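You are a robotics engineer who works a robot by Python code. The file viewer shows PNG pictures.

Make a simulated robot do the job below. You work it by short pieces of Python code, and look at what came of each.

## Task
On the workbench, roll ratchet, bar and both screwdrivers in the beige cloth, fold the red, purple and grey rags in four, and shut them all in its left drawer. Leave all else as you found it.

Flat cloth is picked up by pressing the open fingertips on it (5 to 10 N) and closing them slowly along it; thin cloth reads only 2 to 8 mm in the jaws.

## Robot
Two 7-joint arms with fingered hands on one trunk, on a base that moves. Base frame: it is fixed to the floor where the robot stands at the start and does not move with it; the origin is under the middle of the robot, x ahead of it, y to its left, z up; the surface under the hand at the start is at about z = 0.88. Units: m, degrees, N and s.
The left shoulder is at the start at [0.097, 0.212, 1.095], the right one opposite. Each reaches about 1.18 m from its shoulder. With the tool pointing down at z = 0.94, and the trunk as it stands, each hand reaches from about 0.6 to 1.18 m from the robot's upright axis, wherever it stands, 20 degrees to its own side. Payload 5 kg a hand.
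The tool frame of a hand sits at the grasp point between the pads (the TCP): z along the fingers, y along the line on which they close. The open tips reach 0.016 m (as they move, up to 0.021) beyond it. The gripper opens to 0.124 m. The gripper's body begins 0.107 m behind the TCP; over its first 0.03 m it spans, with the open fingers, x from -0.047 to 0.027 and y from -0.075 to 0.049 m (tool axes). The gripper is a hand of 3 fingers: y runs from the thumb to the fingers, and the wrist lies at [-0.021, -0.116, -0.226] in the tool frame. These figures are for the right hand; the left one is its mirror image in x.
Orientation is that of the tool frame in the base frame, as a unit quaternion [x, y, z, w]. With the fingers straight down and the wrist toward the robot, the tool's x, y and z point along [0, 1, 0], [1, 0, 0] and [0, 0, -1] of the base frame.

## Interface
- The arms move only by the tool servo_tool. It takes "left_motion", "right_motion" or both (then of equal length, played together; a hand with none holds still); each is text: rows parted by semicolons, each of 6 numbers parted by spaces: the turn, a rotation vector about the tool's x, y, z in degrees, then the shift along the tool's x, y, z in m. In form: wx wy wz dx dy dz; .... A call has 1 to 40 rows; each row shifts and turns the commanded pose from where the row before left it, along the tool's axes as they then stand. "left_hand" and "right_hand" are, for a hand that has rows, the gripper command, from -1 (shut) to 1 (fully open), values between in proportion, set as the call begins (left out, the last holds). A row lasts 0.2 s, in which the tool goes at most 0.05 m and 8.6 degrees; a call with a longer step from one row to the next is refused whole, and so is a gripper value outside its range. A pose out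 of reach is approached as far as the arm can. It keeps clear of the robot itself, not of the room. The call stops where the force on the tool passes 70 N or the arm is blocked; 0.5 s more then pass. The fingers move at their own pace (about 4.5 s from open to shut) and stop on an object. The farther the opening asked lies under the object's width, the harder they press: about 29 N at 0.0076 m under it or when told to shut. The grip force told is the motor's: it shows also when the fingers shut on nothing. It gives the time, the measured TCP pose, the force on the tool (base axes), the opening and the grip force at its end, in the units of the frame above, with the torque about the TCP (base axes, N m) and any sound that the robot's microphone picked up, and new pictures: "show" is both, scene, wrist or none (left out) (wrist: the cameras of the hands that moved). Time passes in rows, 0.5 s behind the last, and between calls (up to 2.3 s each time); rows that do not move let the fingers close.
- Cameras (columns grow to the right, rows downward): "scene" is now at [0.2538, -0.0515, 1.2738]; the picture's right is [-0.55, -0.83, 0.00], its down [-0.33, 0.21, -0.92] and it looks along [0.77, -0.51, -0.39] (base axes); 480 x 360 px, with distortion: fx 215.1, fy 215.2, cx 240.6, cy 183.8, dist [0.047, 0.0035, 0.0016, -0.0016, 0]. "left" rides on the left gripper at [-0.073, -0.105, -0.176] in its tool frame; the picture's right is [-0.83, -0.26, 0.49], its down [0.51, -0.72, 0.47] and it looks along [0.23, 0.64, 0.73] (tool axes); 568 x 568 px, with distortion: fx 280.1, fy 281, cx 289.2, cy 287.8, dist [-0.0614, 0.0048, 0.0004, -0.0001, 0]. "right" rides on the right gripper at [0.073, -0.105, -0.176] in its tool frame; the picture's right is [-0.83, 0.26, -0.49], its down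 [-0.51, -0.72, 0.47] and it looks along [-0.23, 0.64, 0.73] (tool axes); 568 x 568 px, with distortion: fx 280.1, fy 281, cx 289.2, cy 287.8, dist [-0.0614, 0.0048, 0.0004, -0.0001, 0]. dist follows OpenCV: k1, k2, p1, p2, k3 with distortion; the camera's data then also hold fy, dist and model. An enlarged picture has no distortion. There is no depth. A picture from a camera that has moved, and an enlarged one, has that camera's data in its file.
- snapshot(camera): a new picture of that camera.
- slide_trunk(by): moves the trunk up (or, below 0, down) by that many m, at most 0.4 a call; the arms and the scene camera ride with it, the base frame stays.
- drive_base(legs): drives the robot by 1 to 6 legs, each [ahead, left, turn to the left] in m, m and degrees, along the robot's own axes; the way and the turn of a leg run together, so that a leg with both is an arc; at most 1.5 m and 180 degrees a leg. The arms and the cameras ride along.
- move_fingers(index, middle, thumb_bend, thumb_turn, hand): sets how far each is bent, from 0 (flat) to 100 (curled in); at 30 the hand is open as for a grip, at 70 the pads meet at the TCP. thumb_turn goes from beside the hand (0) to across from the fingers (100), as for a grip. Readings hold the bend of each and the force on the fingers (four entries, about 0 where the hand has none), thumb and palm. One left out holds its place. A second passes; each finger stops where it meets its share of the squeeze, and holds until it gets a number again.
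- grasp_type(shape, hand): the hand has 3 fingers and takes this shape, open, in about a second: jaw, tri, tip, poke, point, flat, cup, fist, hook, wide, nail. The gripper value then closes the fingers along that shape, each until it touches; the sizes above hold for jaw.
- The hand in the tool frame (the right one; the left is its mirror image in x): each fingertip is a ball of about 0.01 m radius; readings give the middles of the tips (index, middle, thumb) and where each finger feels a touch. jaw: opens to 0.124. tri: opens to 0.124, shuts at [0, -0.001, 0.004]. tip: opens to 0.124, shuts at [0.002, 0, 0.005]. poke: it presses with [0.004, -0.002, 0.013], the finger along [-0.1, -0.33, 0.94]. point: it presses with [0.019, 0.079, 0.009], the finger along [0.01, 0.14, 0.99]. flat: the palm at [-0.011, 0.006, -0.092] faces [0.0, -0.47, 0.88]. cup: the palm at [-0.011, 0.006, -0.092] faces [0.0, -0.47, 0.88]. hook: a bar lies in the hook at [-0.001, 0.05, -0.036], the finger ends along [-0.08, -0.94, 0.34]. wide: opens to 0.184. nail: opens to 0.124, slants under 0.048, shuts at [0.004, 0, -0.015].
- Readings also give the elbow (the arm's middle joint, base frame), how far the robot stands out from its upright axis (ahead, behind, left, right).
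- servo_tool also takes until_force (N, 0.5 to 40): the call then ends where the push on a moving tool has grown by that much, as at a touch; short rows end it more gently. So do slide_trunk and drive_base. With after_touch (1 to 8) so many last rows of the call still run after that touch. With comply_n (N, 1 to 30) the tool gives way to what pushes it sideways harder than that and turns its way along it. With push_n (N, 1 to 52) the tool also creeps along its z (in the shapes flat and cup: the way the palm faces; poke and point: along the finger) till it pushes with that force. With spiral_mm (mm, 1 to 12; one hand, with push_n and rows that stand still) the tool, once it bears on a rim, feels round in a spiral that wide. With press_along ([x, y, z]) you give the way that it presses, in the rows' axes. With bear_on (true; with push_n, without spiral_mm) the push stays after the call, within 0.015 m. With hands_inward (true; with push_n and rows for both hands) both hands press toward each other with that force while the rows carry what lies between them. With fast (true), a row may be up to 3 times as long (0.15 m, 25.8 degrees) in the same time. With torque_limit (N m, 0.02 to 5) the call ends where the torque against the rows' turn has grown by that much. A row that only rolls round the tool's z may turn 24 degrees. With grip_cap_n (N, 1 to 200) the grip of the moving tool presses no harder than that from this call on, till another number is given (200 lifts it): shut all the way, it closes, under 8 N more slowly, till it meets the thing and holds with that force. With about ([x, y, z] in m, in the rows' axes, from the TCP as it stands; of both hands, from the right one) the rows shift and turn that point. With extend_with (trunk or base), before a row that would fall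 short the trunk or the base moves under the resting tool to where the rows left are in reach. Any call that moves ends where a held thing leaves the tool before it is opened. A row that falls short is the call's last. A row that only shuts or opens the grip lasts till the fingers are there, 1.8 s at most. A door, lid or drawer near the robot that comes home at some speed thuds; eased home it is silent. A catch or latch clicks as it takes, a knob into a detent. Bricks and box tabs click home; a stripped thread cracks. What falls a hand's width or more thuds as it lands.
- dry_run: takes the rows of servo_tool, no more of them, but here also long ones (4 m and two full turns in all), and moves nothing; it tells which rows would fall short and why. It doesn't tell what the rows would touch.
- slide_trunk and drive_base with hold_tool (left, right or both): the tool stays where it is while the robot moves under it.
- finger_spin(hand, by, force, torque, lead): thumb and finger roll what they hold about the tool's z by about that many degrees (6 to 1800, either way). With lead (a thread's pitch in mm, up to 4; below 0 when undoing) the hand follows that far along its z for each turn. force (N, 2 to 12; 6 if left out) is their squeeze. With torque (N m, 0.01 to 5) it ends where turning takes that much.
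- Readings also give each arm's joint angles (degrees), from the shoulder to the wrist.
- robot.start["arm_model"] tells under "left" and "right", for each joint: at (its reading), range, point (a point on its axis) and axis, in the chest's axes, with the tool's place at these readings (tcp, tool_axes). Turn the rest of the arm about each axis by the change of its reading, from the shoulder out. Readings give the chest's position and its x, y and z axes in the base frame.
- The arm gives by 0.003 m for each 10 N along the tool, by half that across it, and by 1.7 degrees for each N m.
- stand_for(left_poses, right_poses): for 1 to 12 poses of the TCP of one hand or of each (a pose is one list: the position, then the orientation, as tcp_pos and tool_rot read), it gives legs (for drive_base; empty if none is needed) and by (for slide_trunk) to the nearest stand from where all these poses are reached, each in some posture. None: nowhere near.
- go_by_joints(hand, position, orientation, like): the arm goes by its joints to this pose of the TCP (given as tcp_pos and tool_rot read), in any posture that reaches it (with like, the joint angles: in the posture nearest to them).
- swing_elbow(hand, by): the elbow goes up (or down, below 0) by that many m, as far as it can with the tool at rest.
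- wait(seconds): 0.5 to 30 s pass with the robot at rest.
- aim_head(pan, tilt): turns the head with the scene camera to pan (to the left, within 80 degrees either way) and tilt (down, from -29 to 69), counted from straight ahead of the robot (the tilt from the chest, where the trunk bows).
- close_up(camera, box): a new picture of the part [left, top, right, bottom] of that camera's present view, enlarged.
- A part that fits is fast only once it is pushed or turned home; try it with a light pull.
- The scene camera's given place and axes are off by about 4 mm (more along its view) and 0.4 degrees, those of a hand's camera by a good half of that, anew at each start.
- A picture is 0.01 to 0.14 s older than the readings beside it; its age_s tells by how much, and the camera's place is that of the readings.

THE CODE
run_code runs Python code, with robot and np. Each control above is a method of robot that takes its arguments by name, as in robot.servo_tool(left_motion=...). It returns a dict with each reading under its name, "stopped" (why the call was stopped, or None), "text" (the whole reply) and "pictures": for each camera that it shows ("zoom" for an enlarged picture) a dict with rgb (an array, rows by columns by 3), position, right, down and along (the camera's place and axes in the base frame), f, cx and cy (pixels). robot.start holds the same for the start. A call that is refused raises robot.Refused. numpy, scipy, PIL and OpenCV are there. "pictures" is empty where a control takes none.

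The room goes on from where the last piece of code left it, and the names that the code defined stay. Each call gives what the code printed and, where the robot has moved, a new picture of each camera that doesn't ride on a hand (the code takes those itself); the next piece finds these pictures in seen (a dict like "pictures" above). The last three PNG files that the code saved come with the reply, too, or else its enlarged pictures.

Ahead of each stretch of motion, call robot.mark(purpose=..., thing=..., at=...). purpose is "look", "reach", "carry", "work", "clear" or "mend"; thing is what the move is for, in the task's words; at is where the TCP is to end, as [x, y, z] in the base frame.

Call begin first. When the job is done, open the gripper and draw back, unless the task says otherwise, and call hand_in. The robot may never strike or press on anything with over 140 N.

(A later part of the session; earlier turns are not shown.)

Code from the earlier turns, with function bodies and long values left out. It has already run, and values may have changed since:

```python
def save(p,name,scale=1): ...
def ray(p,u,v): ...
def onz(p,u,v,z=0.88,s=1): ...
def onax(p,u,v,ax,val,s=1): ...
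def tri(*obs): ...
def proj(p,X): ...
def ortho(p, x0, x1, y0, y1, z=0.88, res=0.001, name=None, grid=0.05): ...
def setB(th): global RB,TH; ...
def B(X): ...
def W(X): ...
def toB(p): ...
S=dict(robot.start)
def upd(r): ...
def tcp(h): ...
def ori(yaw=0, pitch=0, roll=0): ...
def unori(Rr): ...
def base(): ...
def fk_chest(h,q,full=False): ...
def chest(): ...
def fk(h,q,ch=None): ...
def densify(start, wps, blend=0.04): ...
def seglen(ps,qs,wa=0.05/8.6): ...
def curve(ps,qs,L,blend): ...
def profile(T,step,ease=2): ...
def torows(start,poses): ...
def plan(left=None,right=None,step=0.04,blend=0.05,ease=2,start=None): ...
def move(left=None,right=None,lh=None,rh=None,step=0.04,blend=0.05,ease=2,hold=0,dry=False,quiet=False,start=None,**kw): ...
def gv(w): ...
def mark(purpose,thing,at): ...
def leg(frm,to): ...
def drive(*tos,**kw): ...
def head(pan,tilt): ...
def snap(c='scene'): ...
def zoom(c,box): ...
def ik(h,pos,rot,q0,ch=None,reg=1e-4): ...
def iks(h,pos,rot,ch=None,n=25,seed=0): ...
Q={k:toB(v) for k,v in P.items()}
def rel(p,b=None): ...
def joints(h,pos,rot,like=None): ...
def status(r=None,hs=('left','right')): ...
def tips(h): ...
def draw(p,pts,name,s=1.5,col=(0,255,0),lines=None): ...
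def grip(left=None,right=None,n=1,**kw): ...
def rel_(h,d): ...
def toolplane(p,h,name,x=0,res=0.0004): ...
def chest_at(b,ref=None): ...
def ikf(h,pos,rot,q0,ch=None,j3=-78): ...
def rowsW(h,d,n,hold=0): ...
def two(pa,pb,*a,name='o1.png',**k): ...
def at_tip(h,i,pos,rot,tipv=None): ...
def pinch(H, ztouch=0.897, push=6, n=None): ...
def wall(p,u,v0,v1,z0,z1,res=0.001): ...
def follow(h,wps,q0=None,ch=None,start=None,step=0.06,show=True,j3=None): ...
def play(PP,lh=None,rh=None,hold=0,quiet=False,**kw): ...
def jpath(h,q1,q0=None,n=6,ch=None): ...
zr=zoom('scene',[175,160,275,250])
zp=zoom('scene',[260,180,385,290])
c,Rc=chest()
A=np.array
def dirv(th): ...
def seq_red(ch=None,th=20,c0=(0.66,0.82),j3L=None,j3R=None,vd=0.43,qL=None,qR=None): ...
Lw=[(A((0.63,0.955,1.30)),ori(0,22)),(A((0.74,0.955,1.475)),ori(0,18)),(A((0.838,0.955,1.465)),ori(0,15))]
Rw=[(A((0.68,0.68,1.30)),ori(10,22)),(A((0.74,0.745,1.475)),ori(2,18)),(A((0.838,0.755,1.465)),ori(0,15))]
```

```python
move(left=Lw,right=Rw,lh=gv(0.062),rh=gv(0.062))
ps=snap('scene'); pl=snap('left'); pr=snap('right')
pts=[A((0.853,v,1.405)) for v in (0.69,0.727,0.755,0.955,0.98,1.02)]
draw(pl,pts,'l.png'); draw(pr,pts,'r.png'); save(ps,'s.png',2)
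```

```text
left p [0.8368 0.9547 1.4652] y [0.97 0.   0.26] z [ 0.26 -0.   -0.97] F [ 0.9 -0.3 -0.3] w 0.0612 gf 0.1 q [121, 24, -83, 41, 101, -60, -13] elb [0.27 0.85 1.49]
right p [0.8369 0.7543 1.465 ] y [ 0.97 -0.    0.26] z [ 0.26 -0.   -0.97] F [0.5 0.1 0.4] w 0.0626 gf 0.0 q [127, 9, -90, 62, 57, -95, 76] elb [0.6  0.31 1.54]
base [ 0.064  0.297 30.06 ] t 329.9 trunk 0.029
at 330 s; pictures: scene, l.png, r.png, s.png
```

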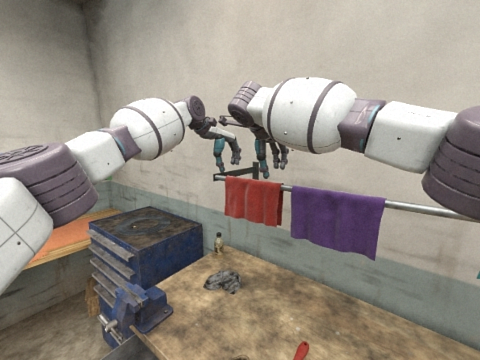

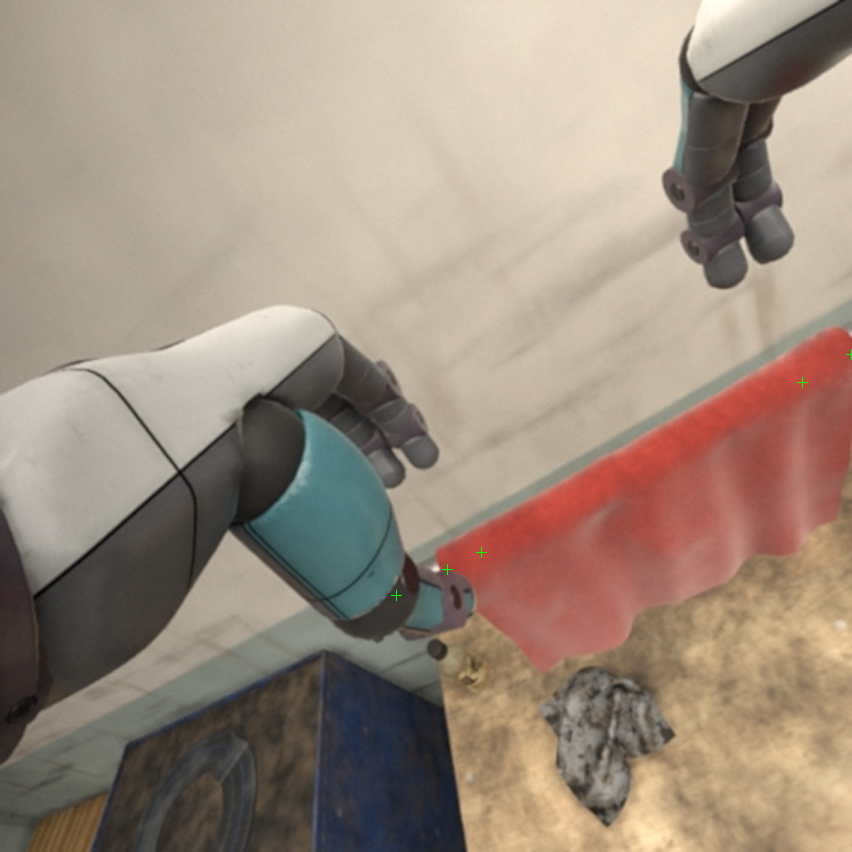

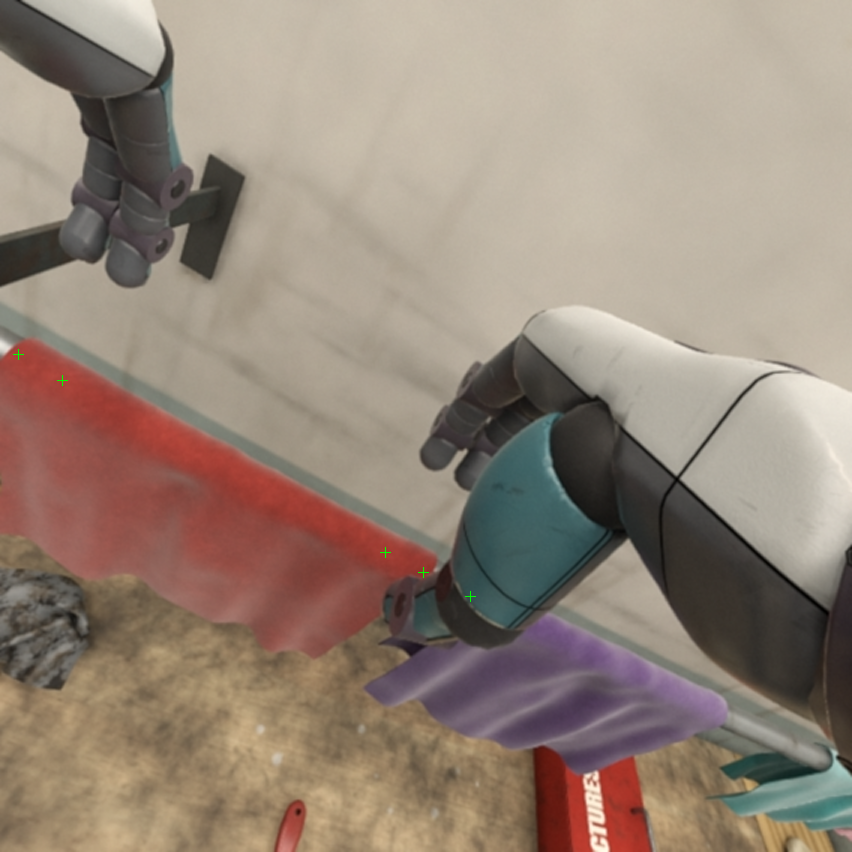

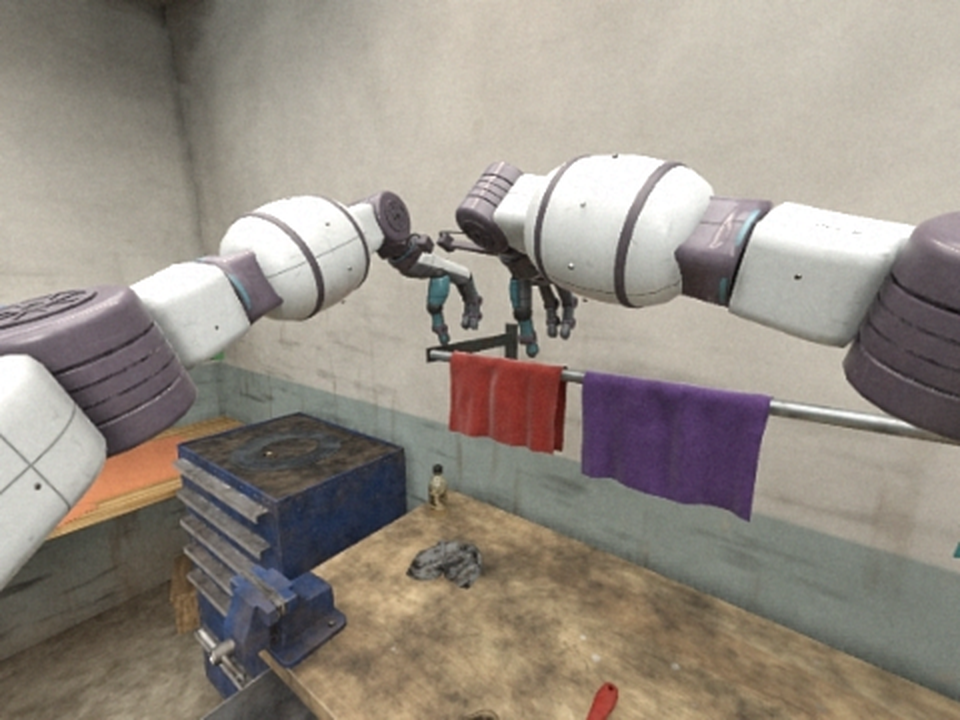

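```python
Q['grey_l']=pl;Q['grey_r']=pr
zg4=zoom('left',[345,430,470,560]); Q['grey_zl']=zg4; save(zg4,'zg4.png',1.3)
mark('reach','red rag',(0.852,0.855,1.407))
move(left=[(A((0.852,0.952,1.407)),ori(0,15))],right=[(A((0.852,0.755,1.407)),ori(0,15))],step=0.015,quiet=True)
r=grip(left=-1,right=-1,n=8,grip_cap_n=6)
print(tips('left'),tips('right'),S['left_finger forces'],S['right_finger forces'])
pl=snap('left'); pr=snap('right')
zl=zoom('left',[200,230,400,430]); zr_=zoom('right',[168,230,368,430]); save(zl,'zl.png',1.2); save(zr_,'zr.png',1.2)
```

```text
+ left_mean force : [1.59, -0.51, 1.1]
  + right_mean force : [2.86, 0.03, 1.9]
  + right_touch : [[0.0085, 0.0112, 0.0048], None, [-0.0002, -0.0113, 0.0046]]
left p [0.8528 0.9523 1.4083] y [0.97 0.   0.26] z [ 0.26  0.   -0.97] F [ 2.4 -0.   2.2] w 0.0173 gf 6.2 q [117, 25, -83, 44, 99, -57, -12] elb [0.28 0.86 1.46]
right p [0.8541 0.7548 1.4079] y [ 0.96 -0.    0.26] z [ 0.26 -0.   -0.96] F [4.4 1.  2.9] w 0.0166 gf 5.8 q [123, 11, -92, 65, 55, -92, 79] elb [0.61 0.3  1.51]
base [ 0.064  0.297 30.06 ] t 335.5 trunk 0.029
[[0.8723 0.9442 1.4082]
 [0.8718 0.9685 1.4068]
 [0.8312 0.9517 1.3987]] [[0.874  0.7624 1.4068]
 [0.8758 0.7388 1.4078]
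 [0.8357 0.7553 1.3989]] [0.1, 0.1, 0.0, 0.0, 0.0, 0.1] [0.7, 0.2, 0.0, 0.1, 0.7, 0.1]
at 336 s; pictures: scene, zg4.png, zl.png, zr.png
```

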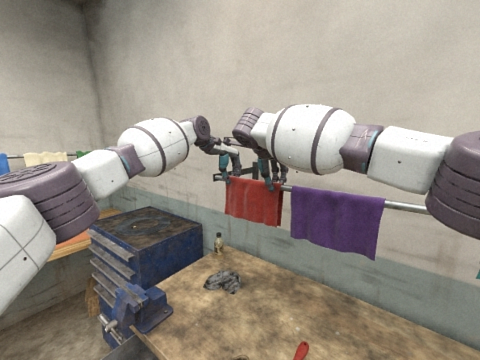

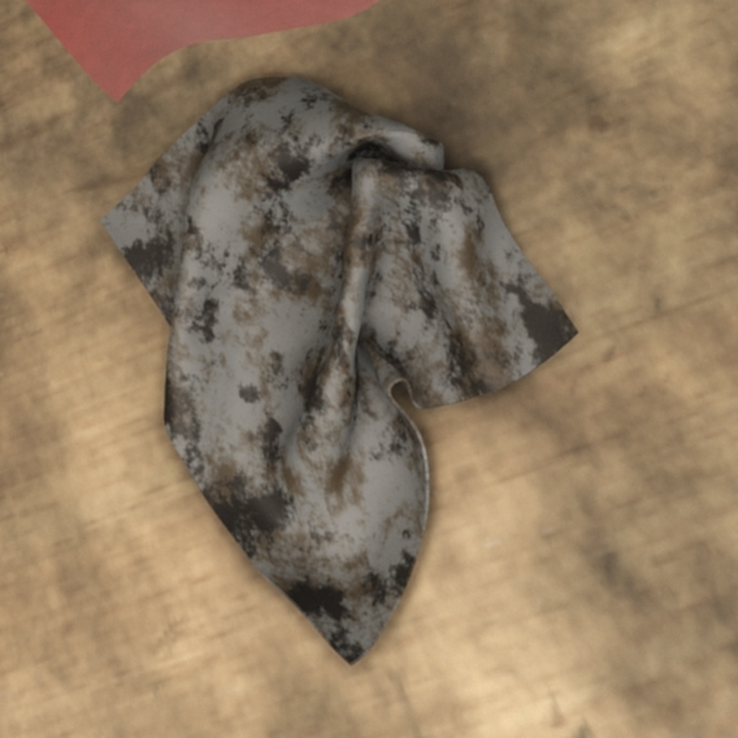

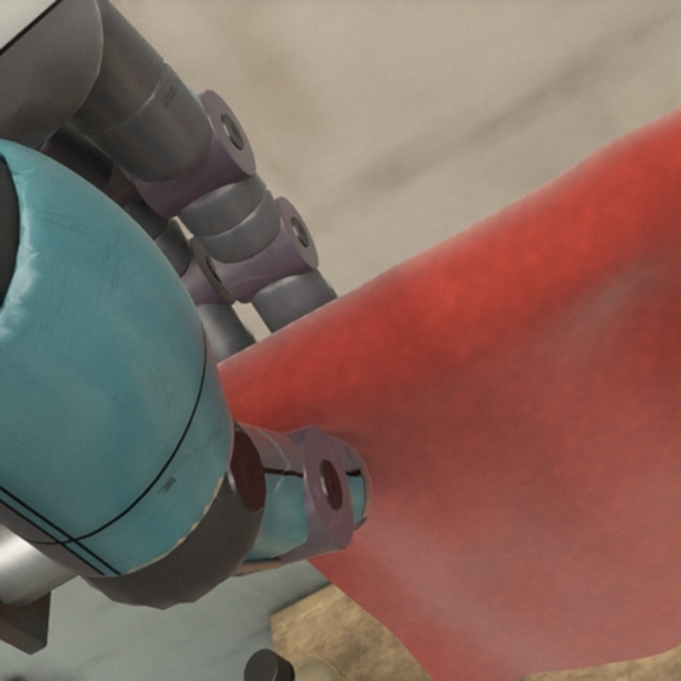

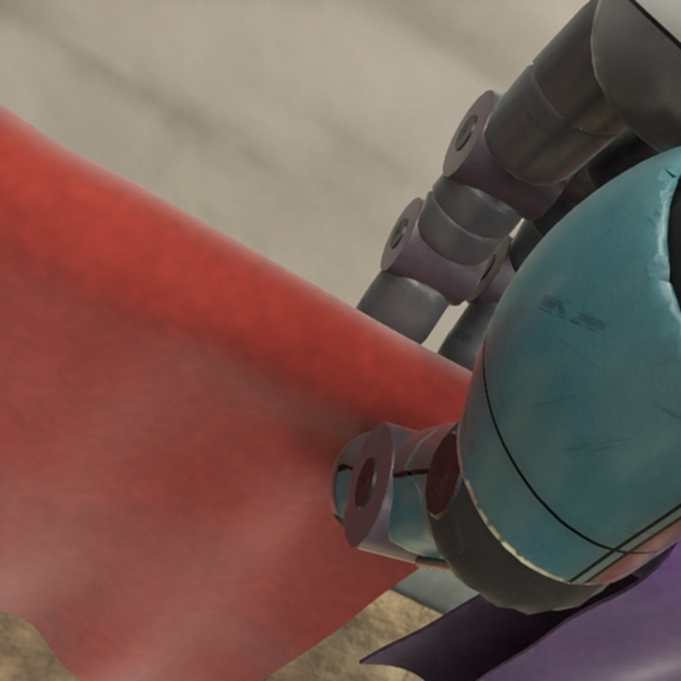

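```python
mark('work','red rag',(0.845,0.855,1.44))
rows='; '.join(['0 0 0 0 0 -0.002']*15+['0 0 0 0 0 0']*2)
r=upd(robot.servo_tool(left_motion=rows,right_motion=rows,left_hand=-1,right_hand=-1,grip_cap_n=10)); status(r)
print(tips('left'),tips('right'))
zl=zoom('left',[200,230,400,430]); zr_=zoom('right',[168,230,368,430]); save(zl,'zl.png',1.2); save(zr_,'zr.png',1.2)
zs=zoom('scene',[200,130,310,240]); save(zs,'zs.png',1.6)
```

```text
+ left_mean force : [0.9, -0.45, -0.5]
  + right_mean force : [0.23, -0.02, 0.17]
left p [0.8445 0.9525 1.437 ] y [0.97 0.   0.26] z [ 0.26  0.   -0.97] F [ 1.1 -0.1 -0.5] w 0.0014 gf 9.9 q [120, 25, -84, 43, 101, -58, -13] elb [0.27 0.86 1.48]
right p [0.8447 0.7551 1.4364] y [ 0.97 -0.    0.26] z [ 0.26 -0.   -0.97] F [0.2 0.1 0.1] w 0.0079 gf 9.8 q [125, 10, -91, 64, 57, -93, 78] elb [0.61 0.31 1.53]
base [ 0.064  0.297 30.06 ] t 339.3 trunk 0.029
[[0.8524 0.9435 1.4341]
 [0.8514 0.9686 1.4346]
 [0.8346 0.9511 1.4317]] [[0.8546 0.7636 1.4353]
 [0.8539 0.7381 1.4355]
 [0.8354 0.7547 1.4321]]
at 340 s; pictures: scene, zl.png, zr.png, zs.png
```

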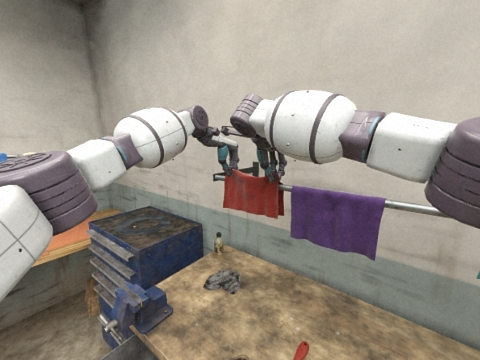

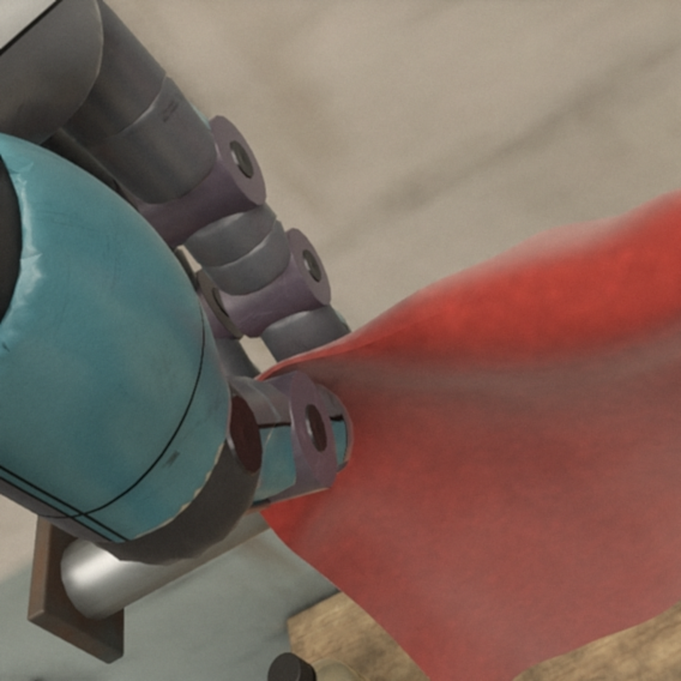

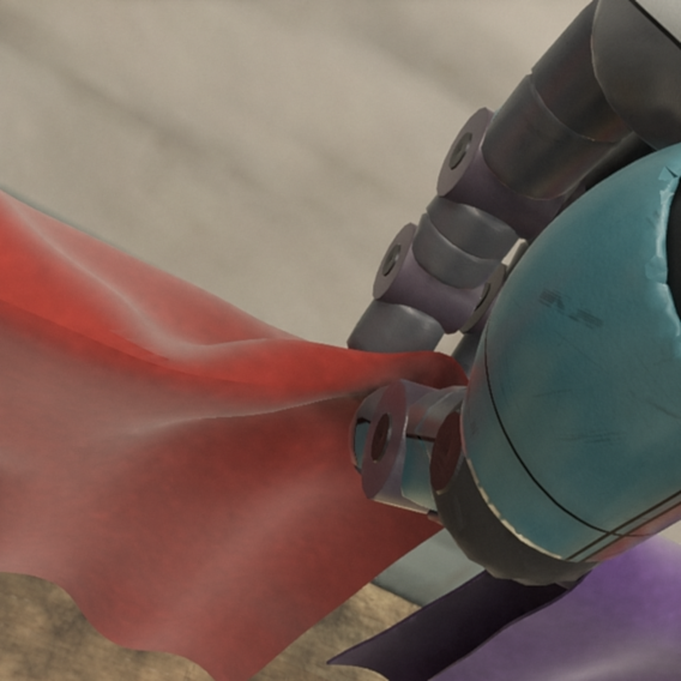

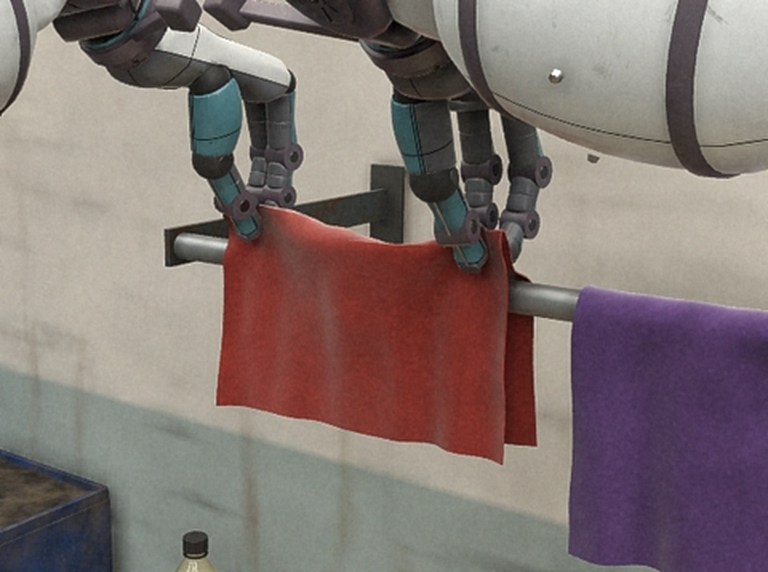

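```python
th=12;f=dirv(th);l=dirv(th+90);c=A((0.66,0.82,0));Z=lambda z:A([0,0,z])
hs=0.100
def pair(cen,th,pitch,hs=0.10,roll=0):
    l=dirv(th+90);return (A(cen)+l*hs,ori(th,pitch,-roll)),(A(cen)-l*hs,ori(th,pitch,roll))
P=[pair((0.81,0.854,1.50),0,17,0.0995),pair((0.70,0.85,1.51),2,20),pair((0.68,0.845,1.30),8,20),pair(c+f*0.125+Z(1.085),th,20)]
Lw=[p[0] for p in P];Rw=[p[1] for p in P]
follow('left',Lw);follow('right',Rw)
r=move(left=Lw,right=Rw,dry=True,step=0.028)
if 'every row is in reach' in r['text']:
    mark('carry','red rag',tuple(c+f*0.125+Z(1.085)))
    move(left=Lw,right=Rw,step=0.028,lh=-1,rh=-1,grip_cap_n=200,blend=0.07)
    head(8,48)
    ps=snap('scene'); pl=snap('left'); pr=snap('right')
    save(pl,'l.png',1.5); save(pr,'r.png',1.5); save(ps,'s.png',2)
```

```text
left [0.81  0.954 1.5  ] err 0.0 q [124.  28. -84.  47. 102. -60. -11.] elb [0.24 0.87 1.5 ] wr [0.63 0.97 1.68]
left [0.697 0.95  1.51 ] err 0.0 q [126.  46. -84.  74.  97. -58.   3.] elb [0.11 0.94 1.49] wr [0.51 0.96 1.68]
left [0.666 0.944 1.3  ] err 0.0 q [110.  57. -84.  95.  75. -47.  23.] elb [0.05 0.97 1.39] wr [0.48 0.94 1.47]
left [0.761 0.944 1.085] err 0.0 q [ 92.  45. -84.  83.  54. -35.  35.] elb [0.13 0.95 1.28] wr [0.58 0.93 1.26]
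right [0.81  0.754 1.5  ] err 0.0 q [130.   9. -91.  65.  59. -96.  78.] elb [0.59 0.31 1.56] wr [0.63 0.73 1.68]
right [0.703 0.75  1.51 ] err 0.0 q [ 135.   10.  -91.   80.   61. -103.   88.] elb [0.58 0.29 1.6 ] wr [0.52 0.72 1.68]
right [0.694 0.746 1.3  ] err 0.0 q [ 117.   16.  -91.   97.   47. -101.   97.] elb [0.64 0.27 1.46] wr [0.51 0.7  1.47]
right [0.803 0.748 1.085] err 0.0 q [ 96.  20. -91.  88.  26. -85.  92.] elb [0.66 0.25 1.29] wr [0.63 0.69 1.26]
25 rows: every row is in reach
left fingertips at the last pose, as now bent (base frame): [[0.982, 0.713, 1.082], [0.982, 0.738, 1.083], [0.965, 0.722, 1.078]]
right fingertips at the last pose, as now bent (base frame): [[0.976, 0.53, 1.084], [0.975, 0.506, 1.085], [0.957, 0.522, 1.079]]
left p [0.7616 0.9437 1.0853] y [0.92 0.19 0.35] z [ 0.34  0.07 -0.94] F [ 0.8 -0.3 -0.4] w 0.0 gf 28.8 q [99, 46, -95, 83, 55, -30, 40] elb [0.14 0.95 1.32]
right p [0.8032 0.7483 1.0838] y [0.92 0.2  0.34] z [ 0.33  0.07 -0.94] F [-0.1  0.2  0.1] w 0.0004 gf 29.3 q [106, 18, -105, 88, 35, -80, 100] elb [0.66 0.26 1.36]
base [ 0.064  0.297 30.06 ] t 345.7 trunk 0.029
at 347 s; pictures: scene, l.png, r.png, s.png
```

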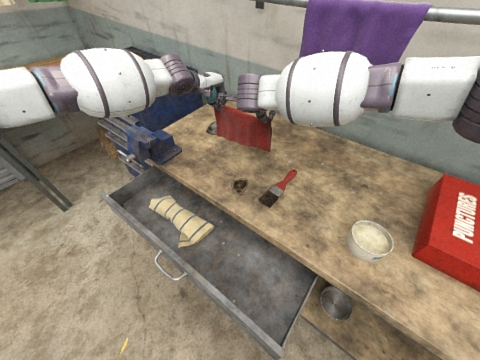

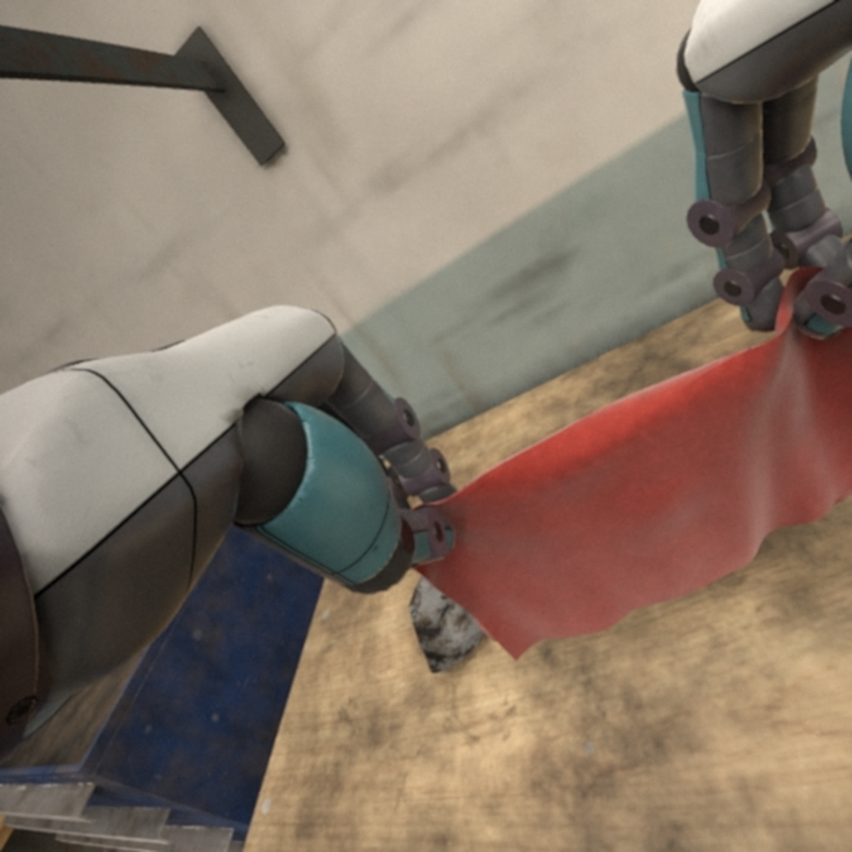

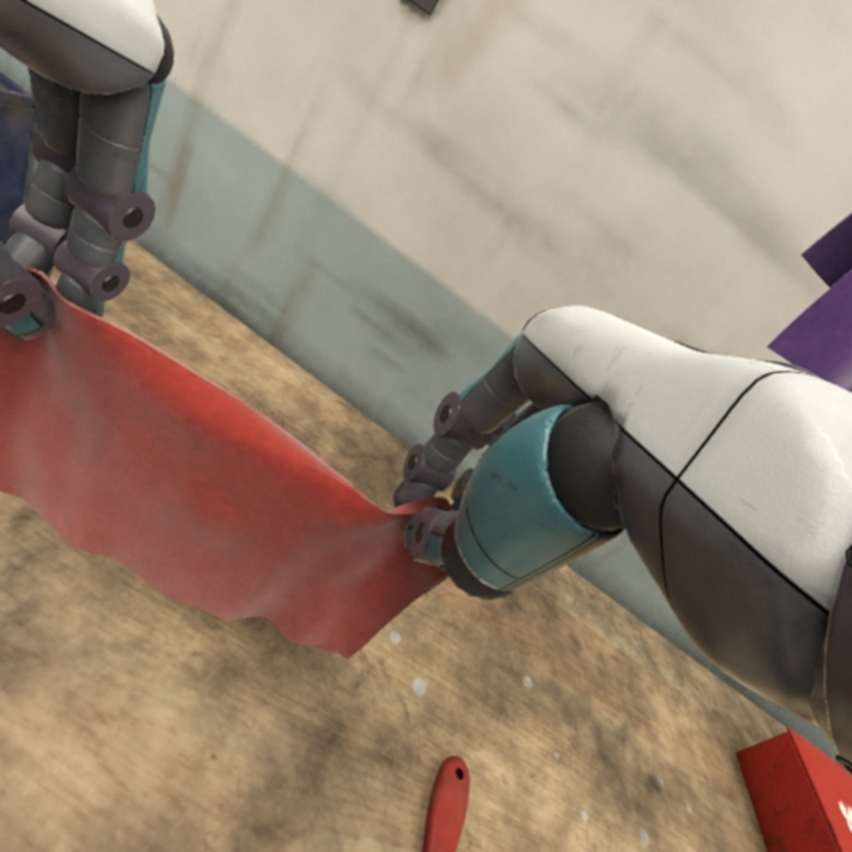

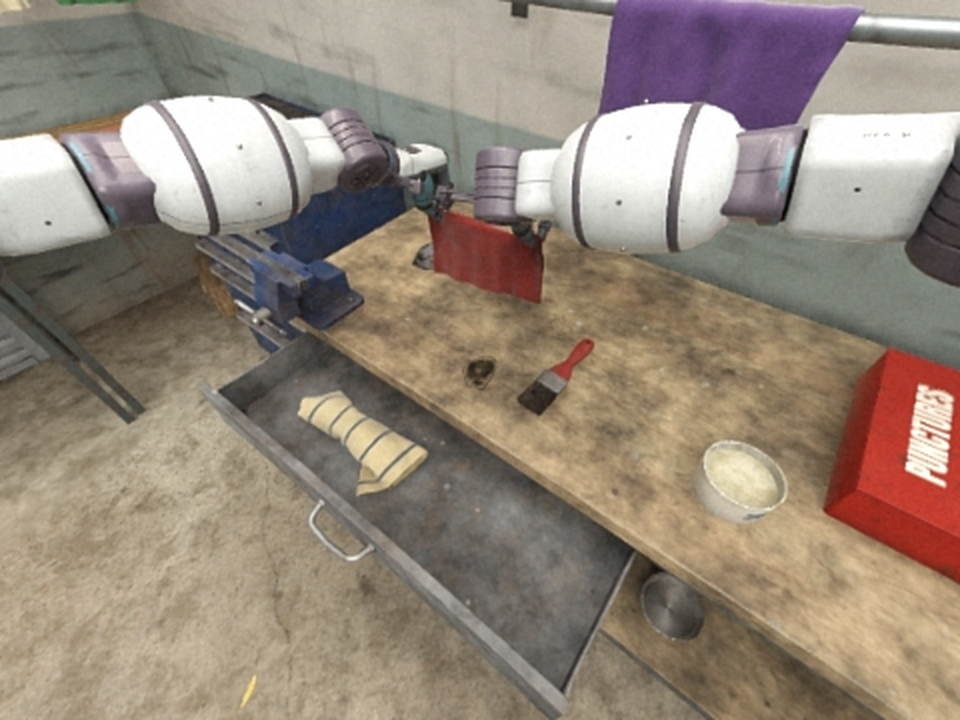

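```python
zs=zoom('scene',[200,90,290,160]); save(zs,'zs.png',1.8)
print(tri((pl,517,659,1.5),(ps,436,270,2)))
print(tri((pr,350,657,1.5),(ps,540,302,2)))
print('purple corners',tri((pr,768,346,1.5),(Q['pr_rail'],465,169,1.5)), onax(pr,802,255,0,0.872,1.5), onax(pr,802,255,1,0.69,1.5))
```

```text
(array([0.7622, 0.9668, 0.9371]), [0.0055, 0.0055])
(array([0.8189, 0.7208, 0.9302]), [0.0038, 0.0038])
purple corners (array([0.8465, 0.6814, 1.2383]), [0.0, 0.0]) [0.872  0.6907 1.2787] [0.8739 0.69   1.2792]
at 347 s; pictures: zs.png
```

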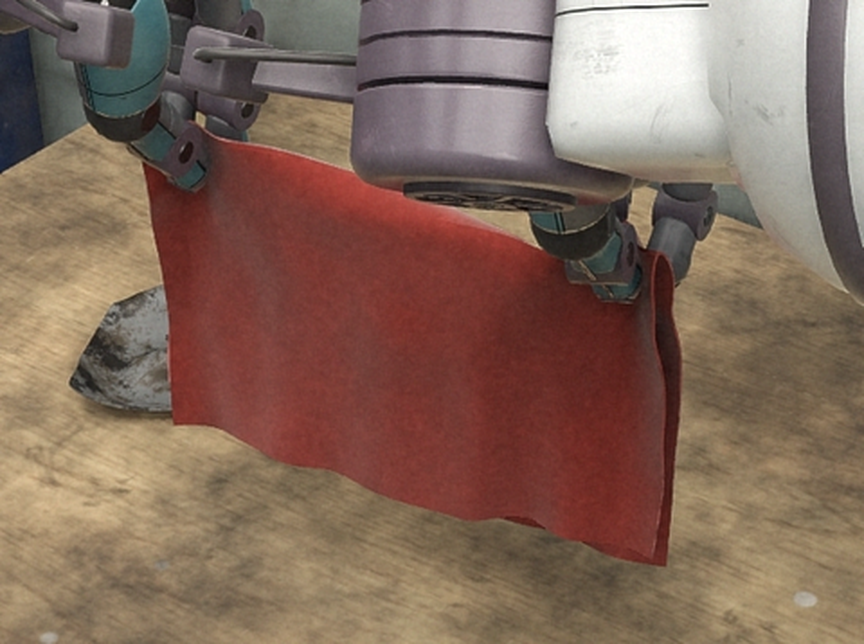

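```python
P=[pair(c+f*0.108+Z(1.045),th,21),pair(c+Z(0.948),th,30),pair(c-f*0.05+Z(0.914),th,35),pair(c-f*0.066+Z(0.908),th,35)]
Lw=[p[0] for p in P];Rw=[p[1] for p in P]
mark('carry','red rag',tuple(c-f*0.066+Z(0.908)))
r=move(left=Lw,right=Rw,step=0.018,blend=0.03)
ps=snap('scene'); pl=snap('left'); pr=snap('right')
save(pl,'l.png',1.5); save(pr,'r.png',1.5); save(ps,'s.png',2)
```

```text
left p [0.5744 0.9027 0.9067] y [0.8  0.18 0.58] z [ 0.56  0.12 -0.82] F [ 0.8 -0.5  0.1] w 0.0 gf 29.3 q [48, 60, -61, 104, -15, -23, 82] elb [-0.07  0.92  1.15]
right p [0.6175 0.7075 0.9078] y [0.8  0.17 0.58] z [ 0.57  0.12 -0.82] F [0.1 0.  0.2] w 0.0004 gf 29.0 q [92, 9, -120, 101, 10, -104, 126] elb [0.62 0.32 1.24]
base [ 0.064  0.297 30.06 ] t 351.6 trunk 0.029
at 352 s; pictures: scene, l.png, r.png, s.png
```

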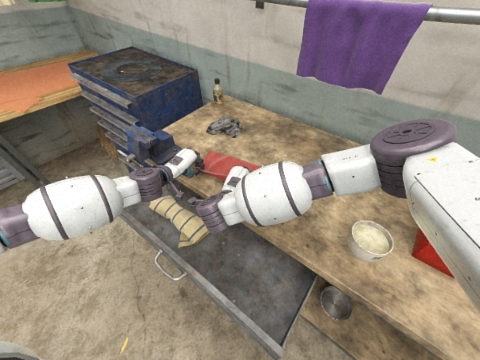

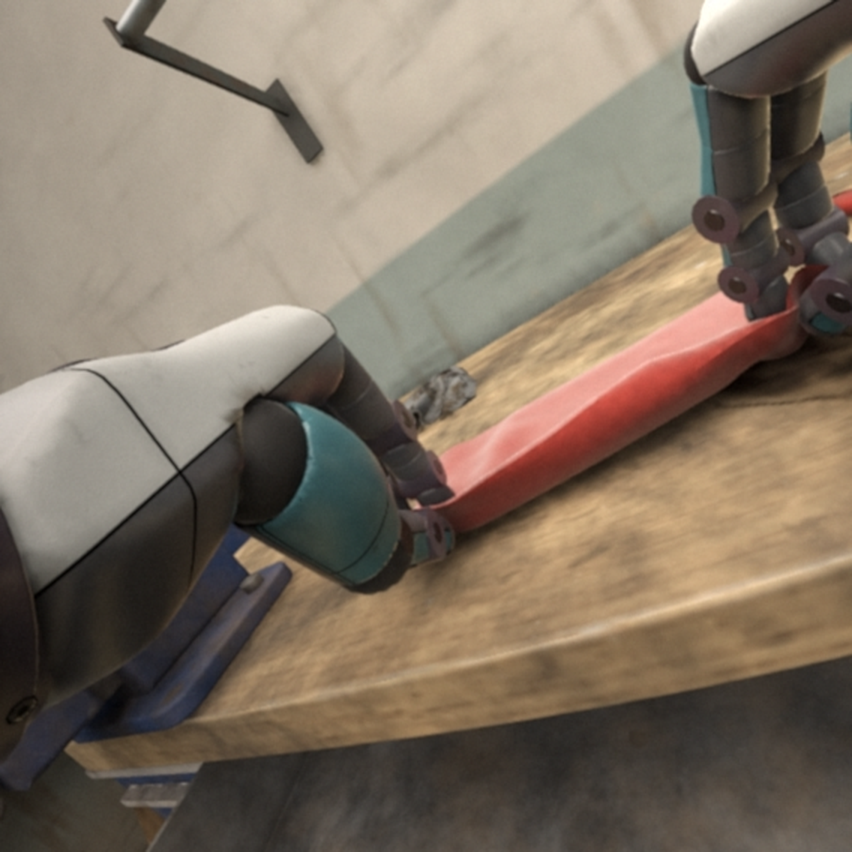

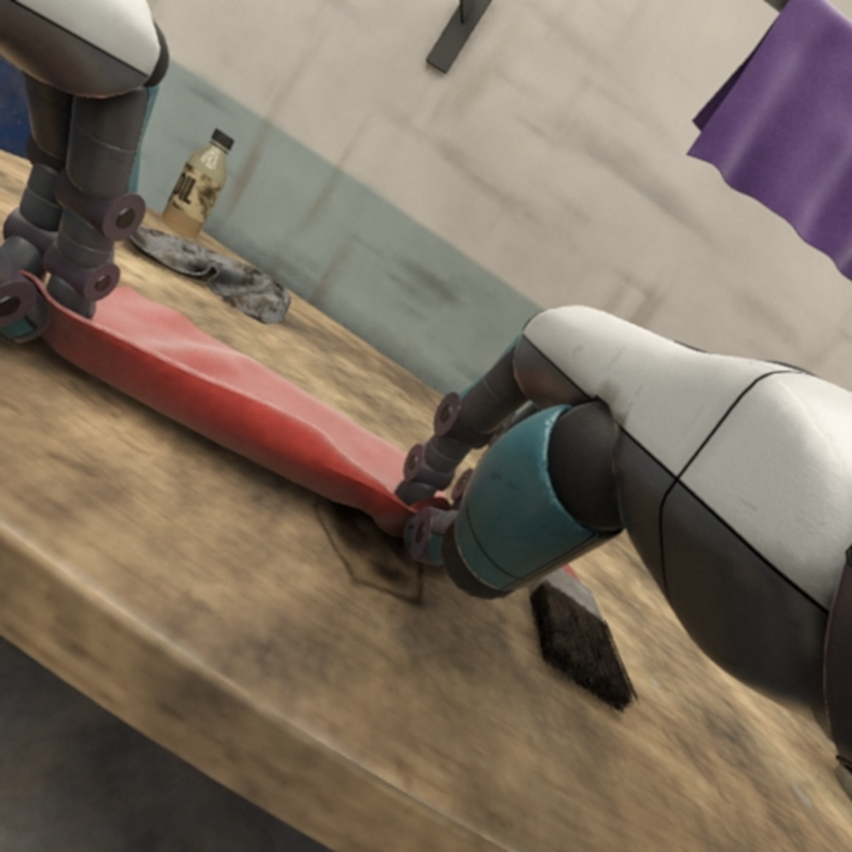

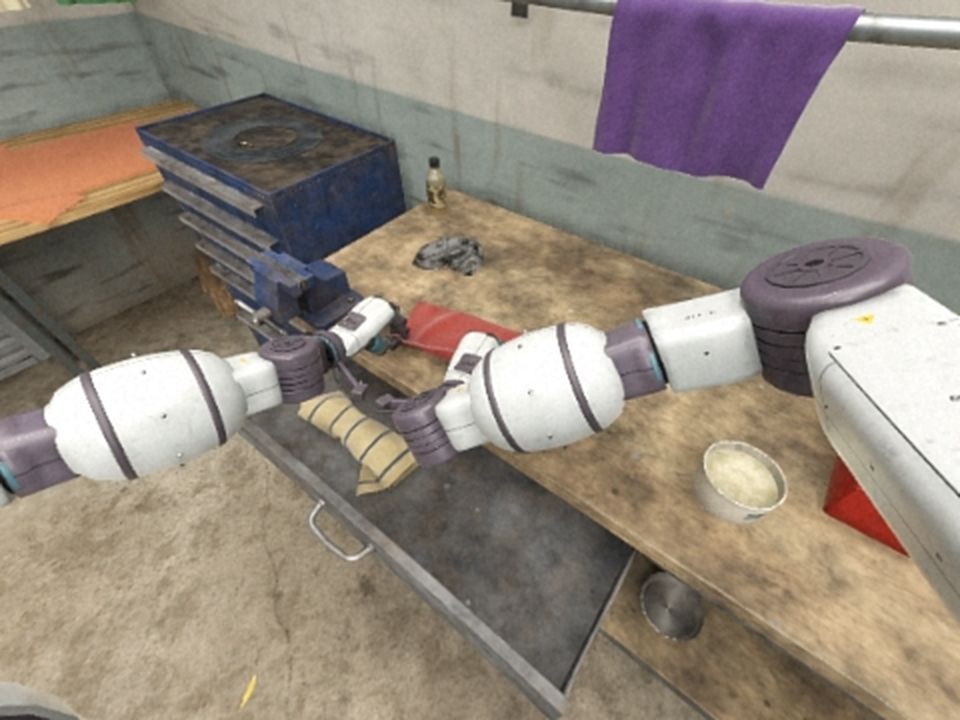

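```python
mark('clear','red rag',tuple(c+Z(1.0)))
r=upd(robot.servo_tool(left_motion=rowsW('left',-f*0.004+Z(0.009),5),right_motion=rowsW('right',-f*0.004+Z(0.009),5),left_hand=gv(0.064),right_hand=gv(0.064)))
P=[pair(c-f*0.085+Z(0.945),th,30)]
Lw=[P[0][0],(c-f*0.07+l*0.12+Z(1.0),ori(th-35,12)),(c-f*0.05+l*0.10+Z(1.0),ori(th-80,0))]
Rw=[P[0][1],(c-f*0.02-l*0.12+Z(1.0),ori(th+35,12)),(c+f*0.06-l*0.10+Z(1.0),ori(th+80,0))]
follow('left',Lw);follow('right',Rw)
r=move(left=Lw,right=Rw,dry=True)
if 'every row is in reach' in r['text']:
    mark('reach','red rag',tuple(c+Z(1.0)))
    move(left=Lw,right=Rw,step=0.035)
ps=snap('scene'); pl=snap('left'); pr=snap('right')
save(pl,'l.png',1.5); save(pr,'r.png',1.5); save(ps,'s.png',2)
```

```text
left [0.556 0.9   0.945] err 0.0 q [ 52.  64. -61. 109.   6. -26.  66.] elb [-0.09  0.93  1.18] wr [0.34 0.88 1.08]
left [0.567 0.923 1.   ] err 0.0 q [ 69.  59. -61.  91. 100. -46. -37.] elb [-0.01  0.95  1.21] wr [0.43 1.   1.2 ]
left [0.59  0.907 1.   ] err 0.0 q [ 79.  42. -61.  69. 105. -85. -77.] elb [0.13 0.92 1.21] wr [0.57 1.02 1.23]
right [0.598 0.705 0.945] err 0.0 q [  98.    9. -119.  106.   20. -103.  127.] elb [0.63 0.32 1.29] wr [0.39 0.64 1.08]
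right [0.665 0.698 1.   ] err 0.0 q [ 111.   27. -119.  108.   32.  -53.   94.] elb [0.67 0.18 1.39] wr [0.57 0.57 1.2 ]
right [0.739 0.735 1.   ] err 0.0 q [ 111.   22. -119.   77.  117.  -31.  -21.] elb [0.66 0.22 1.39] wr [0.76 0.62 1.23]
16 rows: every row is in reach
left fingertips at the last pose, as now bent (base frame): [[0.797, 0.687, 0.99], [0.821, 0.69, 0.99], [0.795, 0.772, 0.992]]
right fingertips at the last pose, as now bent (base frame): [[0.901, 0.568, 0.99], [0.926, 0.562, 0.99], [0.892, 0.486, 0.992]]
left p [0.5907 0.907  0.9943] y [ 0.37 -0.93  0.  ] z [-0. -0. -1.] F [ 1.2  0.2 -0.4] w 0.0659 gf 0.1 q [98, 45, -97, 69, 128, -71, -84] elb [0.14 0.95 1.31]
right p [0.7402 0.735  0.9952] y [-0.03  1.   -0.  ] z [-0. -0. -1.] F [-0.2 -0.1  0.5] w 0.0655 gf 0.0 q [107, 24, -112, 77, 109, -35, -18] elb [0.67 0.21 1.36]
base [ 0.064  0.297 30.06 ] t 357.9 trunk 0.029
at 358 s; pictures: scene, l.png, r.png, s.png
```

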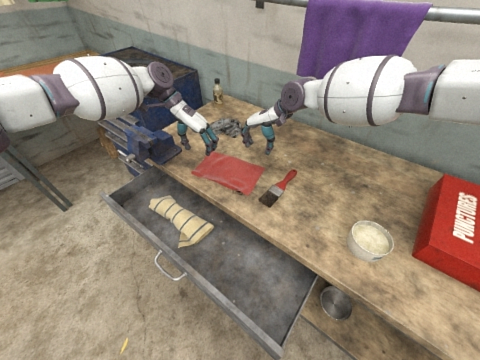

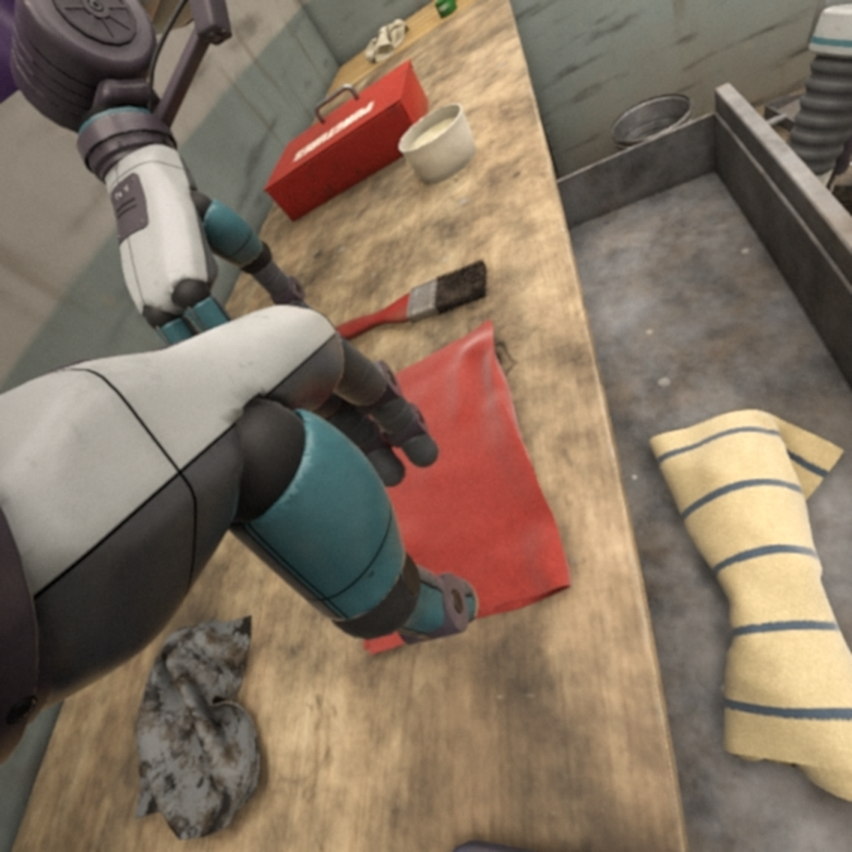

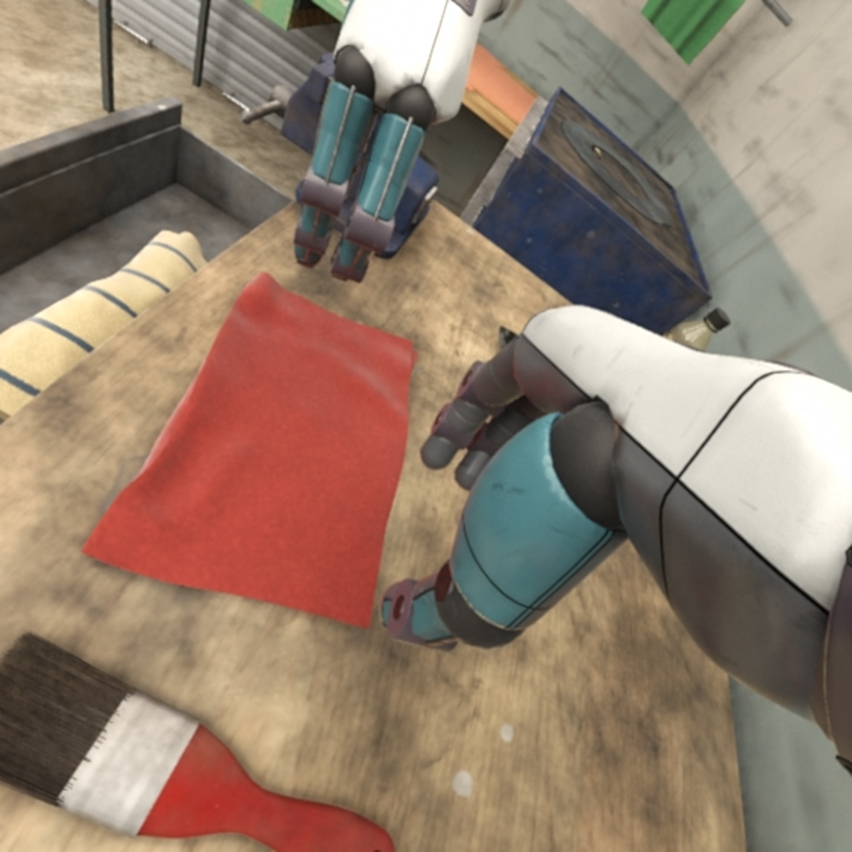

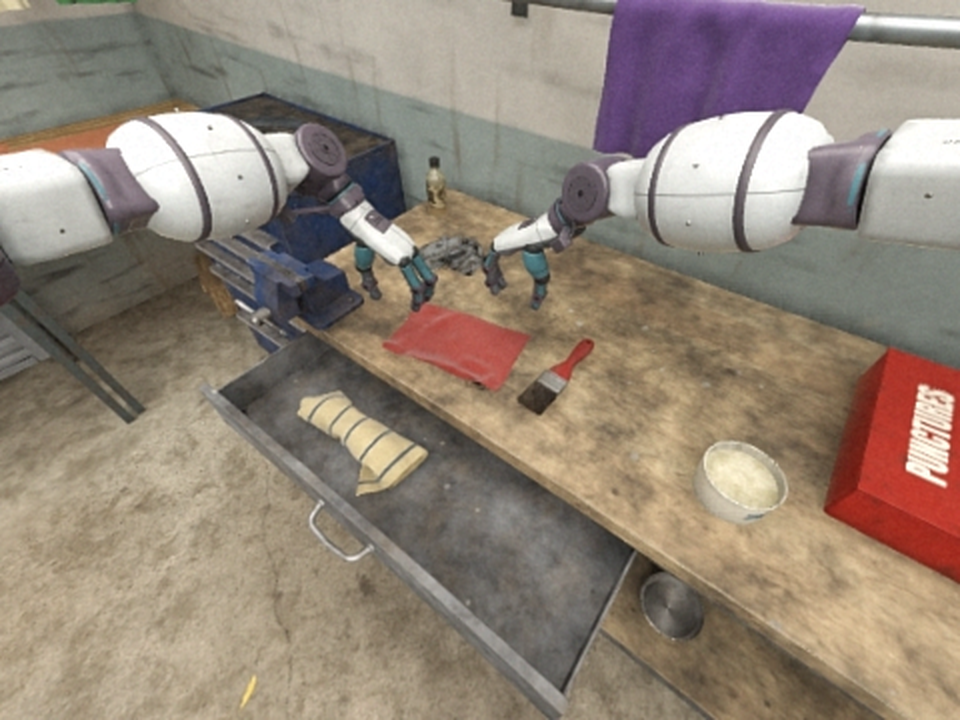

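```python
for nm,a in [('near right',[(pr,83,550,1.5),(pl,490,322,1.5),(ps,497,392,2)]),('near left',[(pr,263,273,1.5),(pl,570,587,1.5),(ps,384,345,2)]),('far left',[(pr,416,347,1.5),(pl,368,654,1.5)]),('far right',[(pr,368,628,1.5),(ps,530,335,2)])]:
    print(nm,tri(*a),[onz(p,x,y,0.887,s) for p,x,y,s in a])
ortho(pr,0.53,0.80,0.64,1.0,z=0.887,res=0.0005,name='o.png',grid=0.02)
zl=zoom('left',[220,320,400,460]); save(zl,'zl.png',1.3)
zq=zoom('right',[40,300,280,440]); save(zq,'zq.png',1.5)
```

```text
near right (array([0.5977, 0.6668, 0.8917]), [0.0034, 0.003, 0.0024]) [array([0.5931, 0.6686, 0.887 ]), array([0.6023, 0.6629, 0.887 ]), array([0.6006, 0.6663, 0.887 ])]
near left (array([0.5499, 0.9201, 0.8935]), [0.0018, 0.0033, 0.0045]) [array([0.5452, 0.9285, 0.887 ]), array([0.5489, 0.9211, 0.887 ]), array([0.5572, 0.9229, 0.887 ])]
far left (array([0.7014, 0.9634, 0.8878]), [0.0014, 0.0014]) [array([0.7004, 0.9629, 0.887 ]), array([0.7036, 0.9639, 0.887 ])]
far right (array([0.7593, 0.6995, 0.8947]), [0.0003, 0.0003]) [array([0.7617, 0.7017, 0.887 ]), array([0.7666, 0.7032, 0.887 ])]
at 358 s; pictures: o.png, zl.png, zq.png
```

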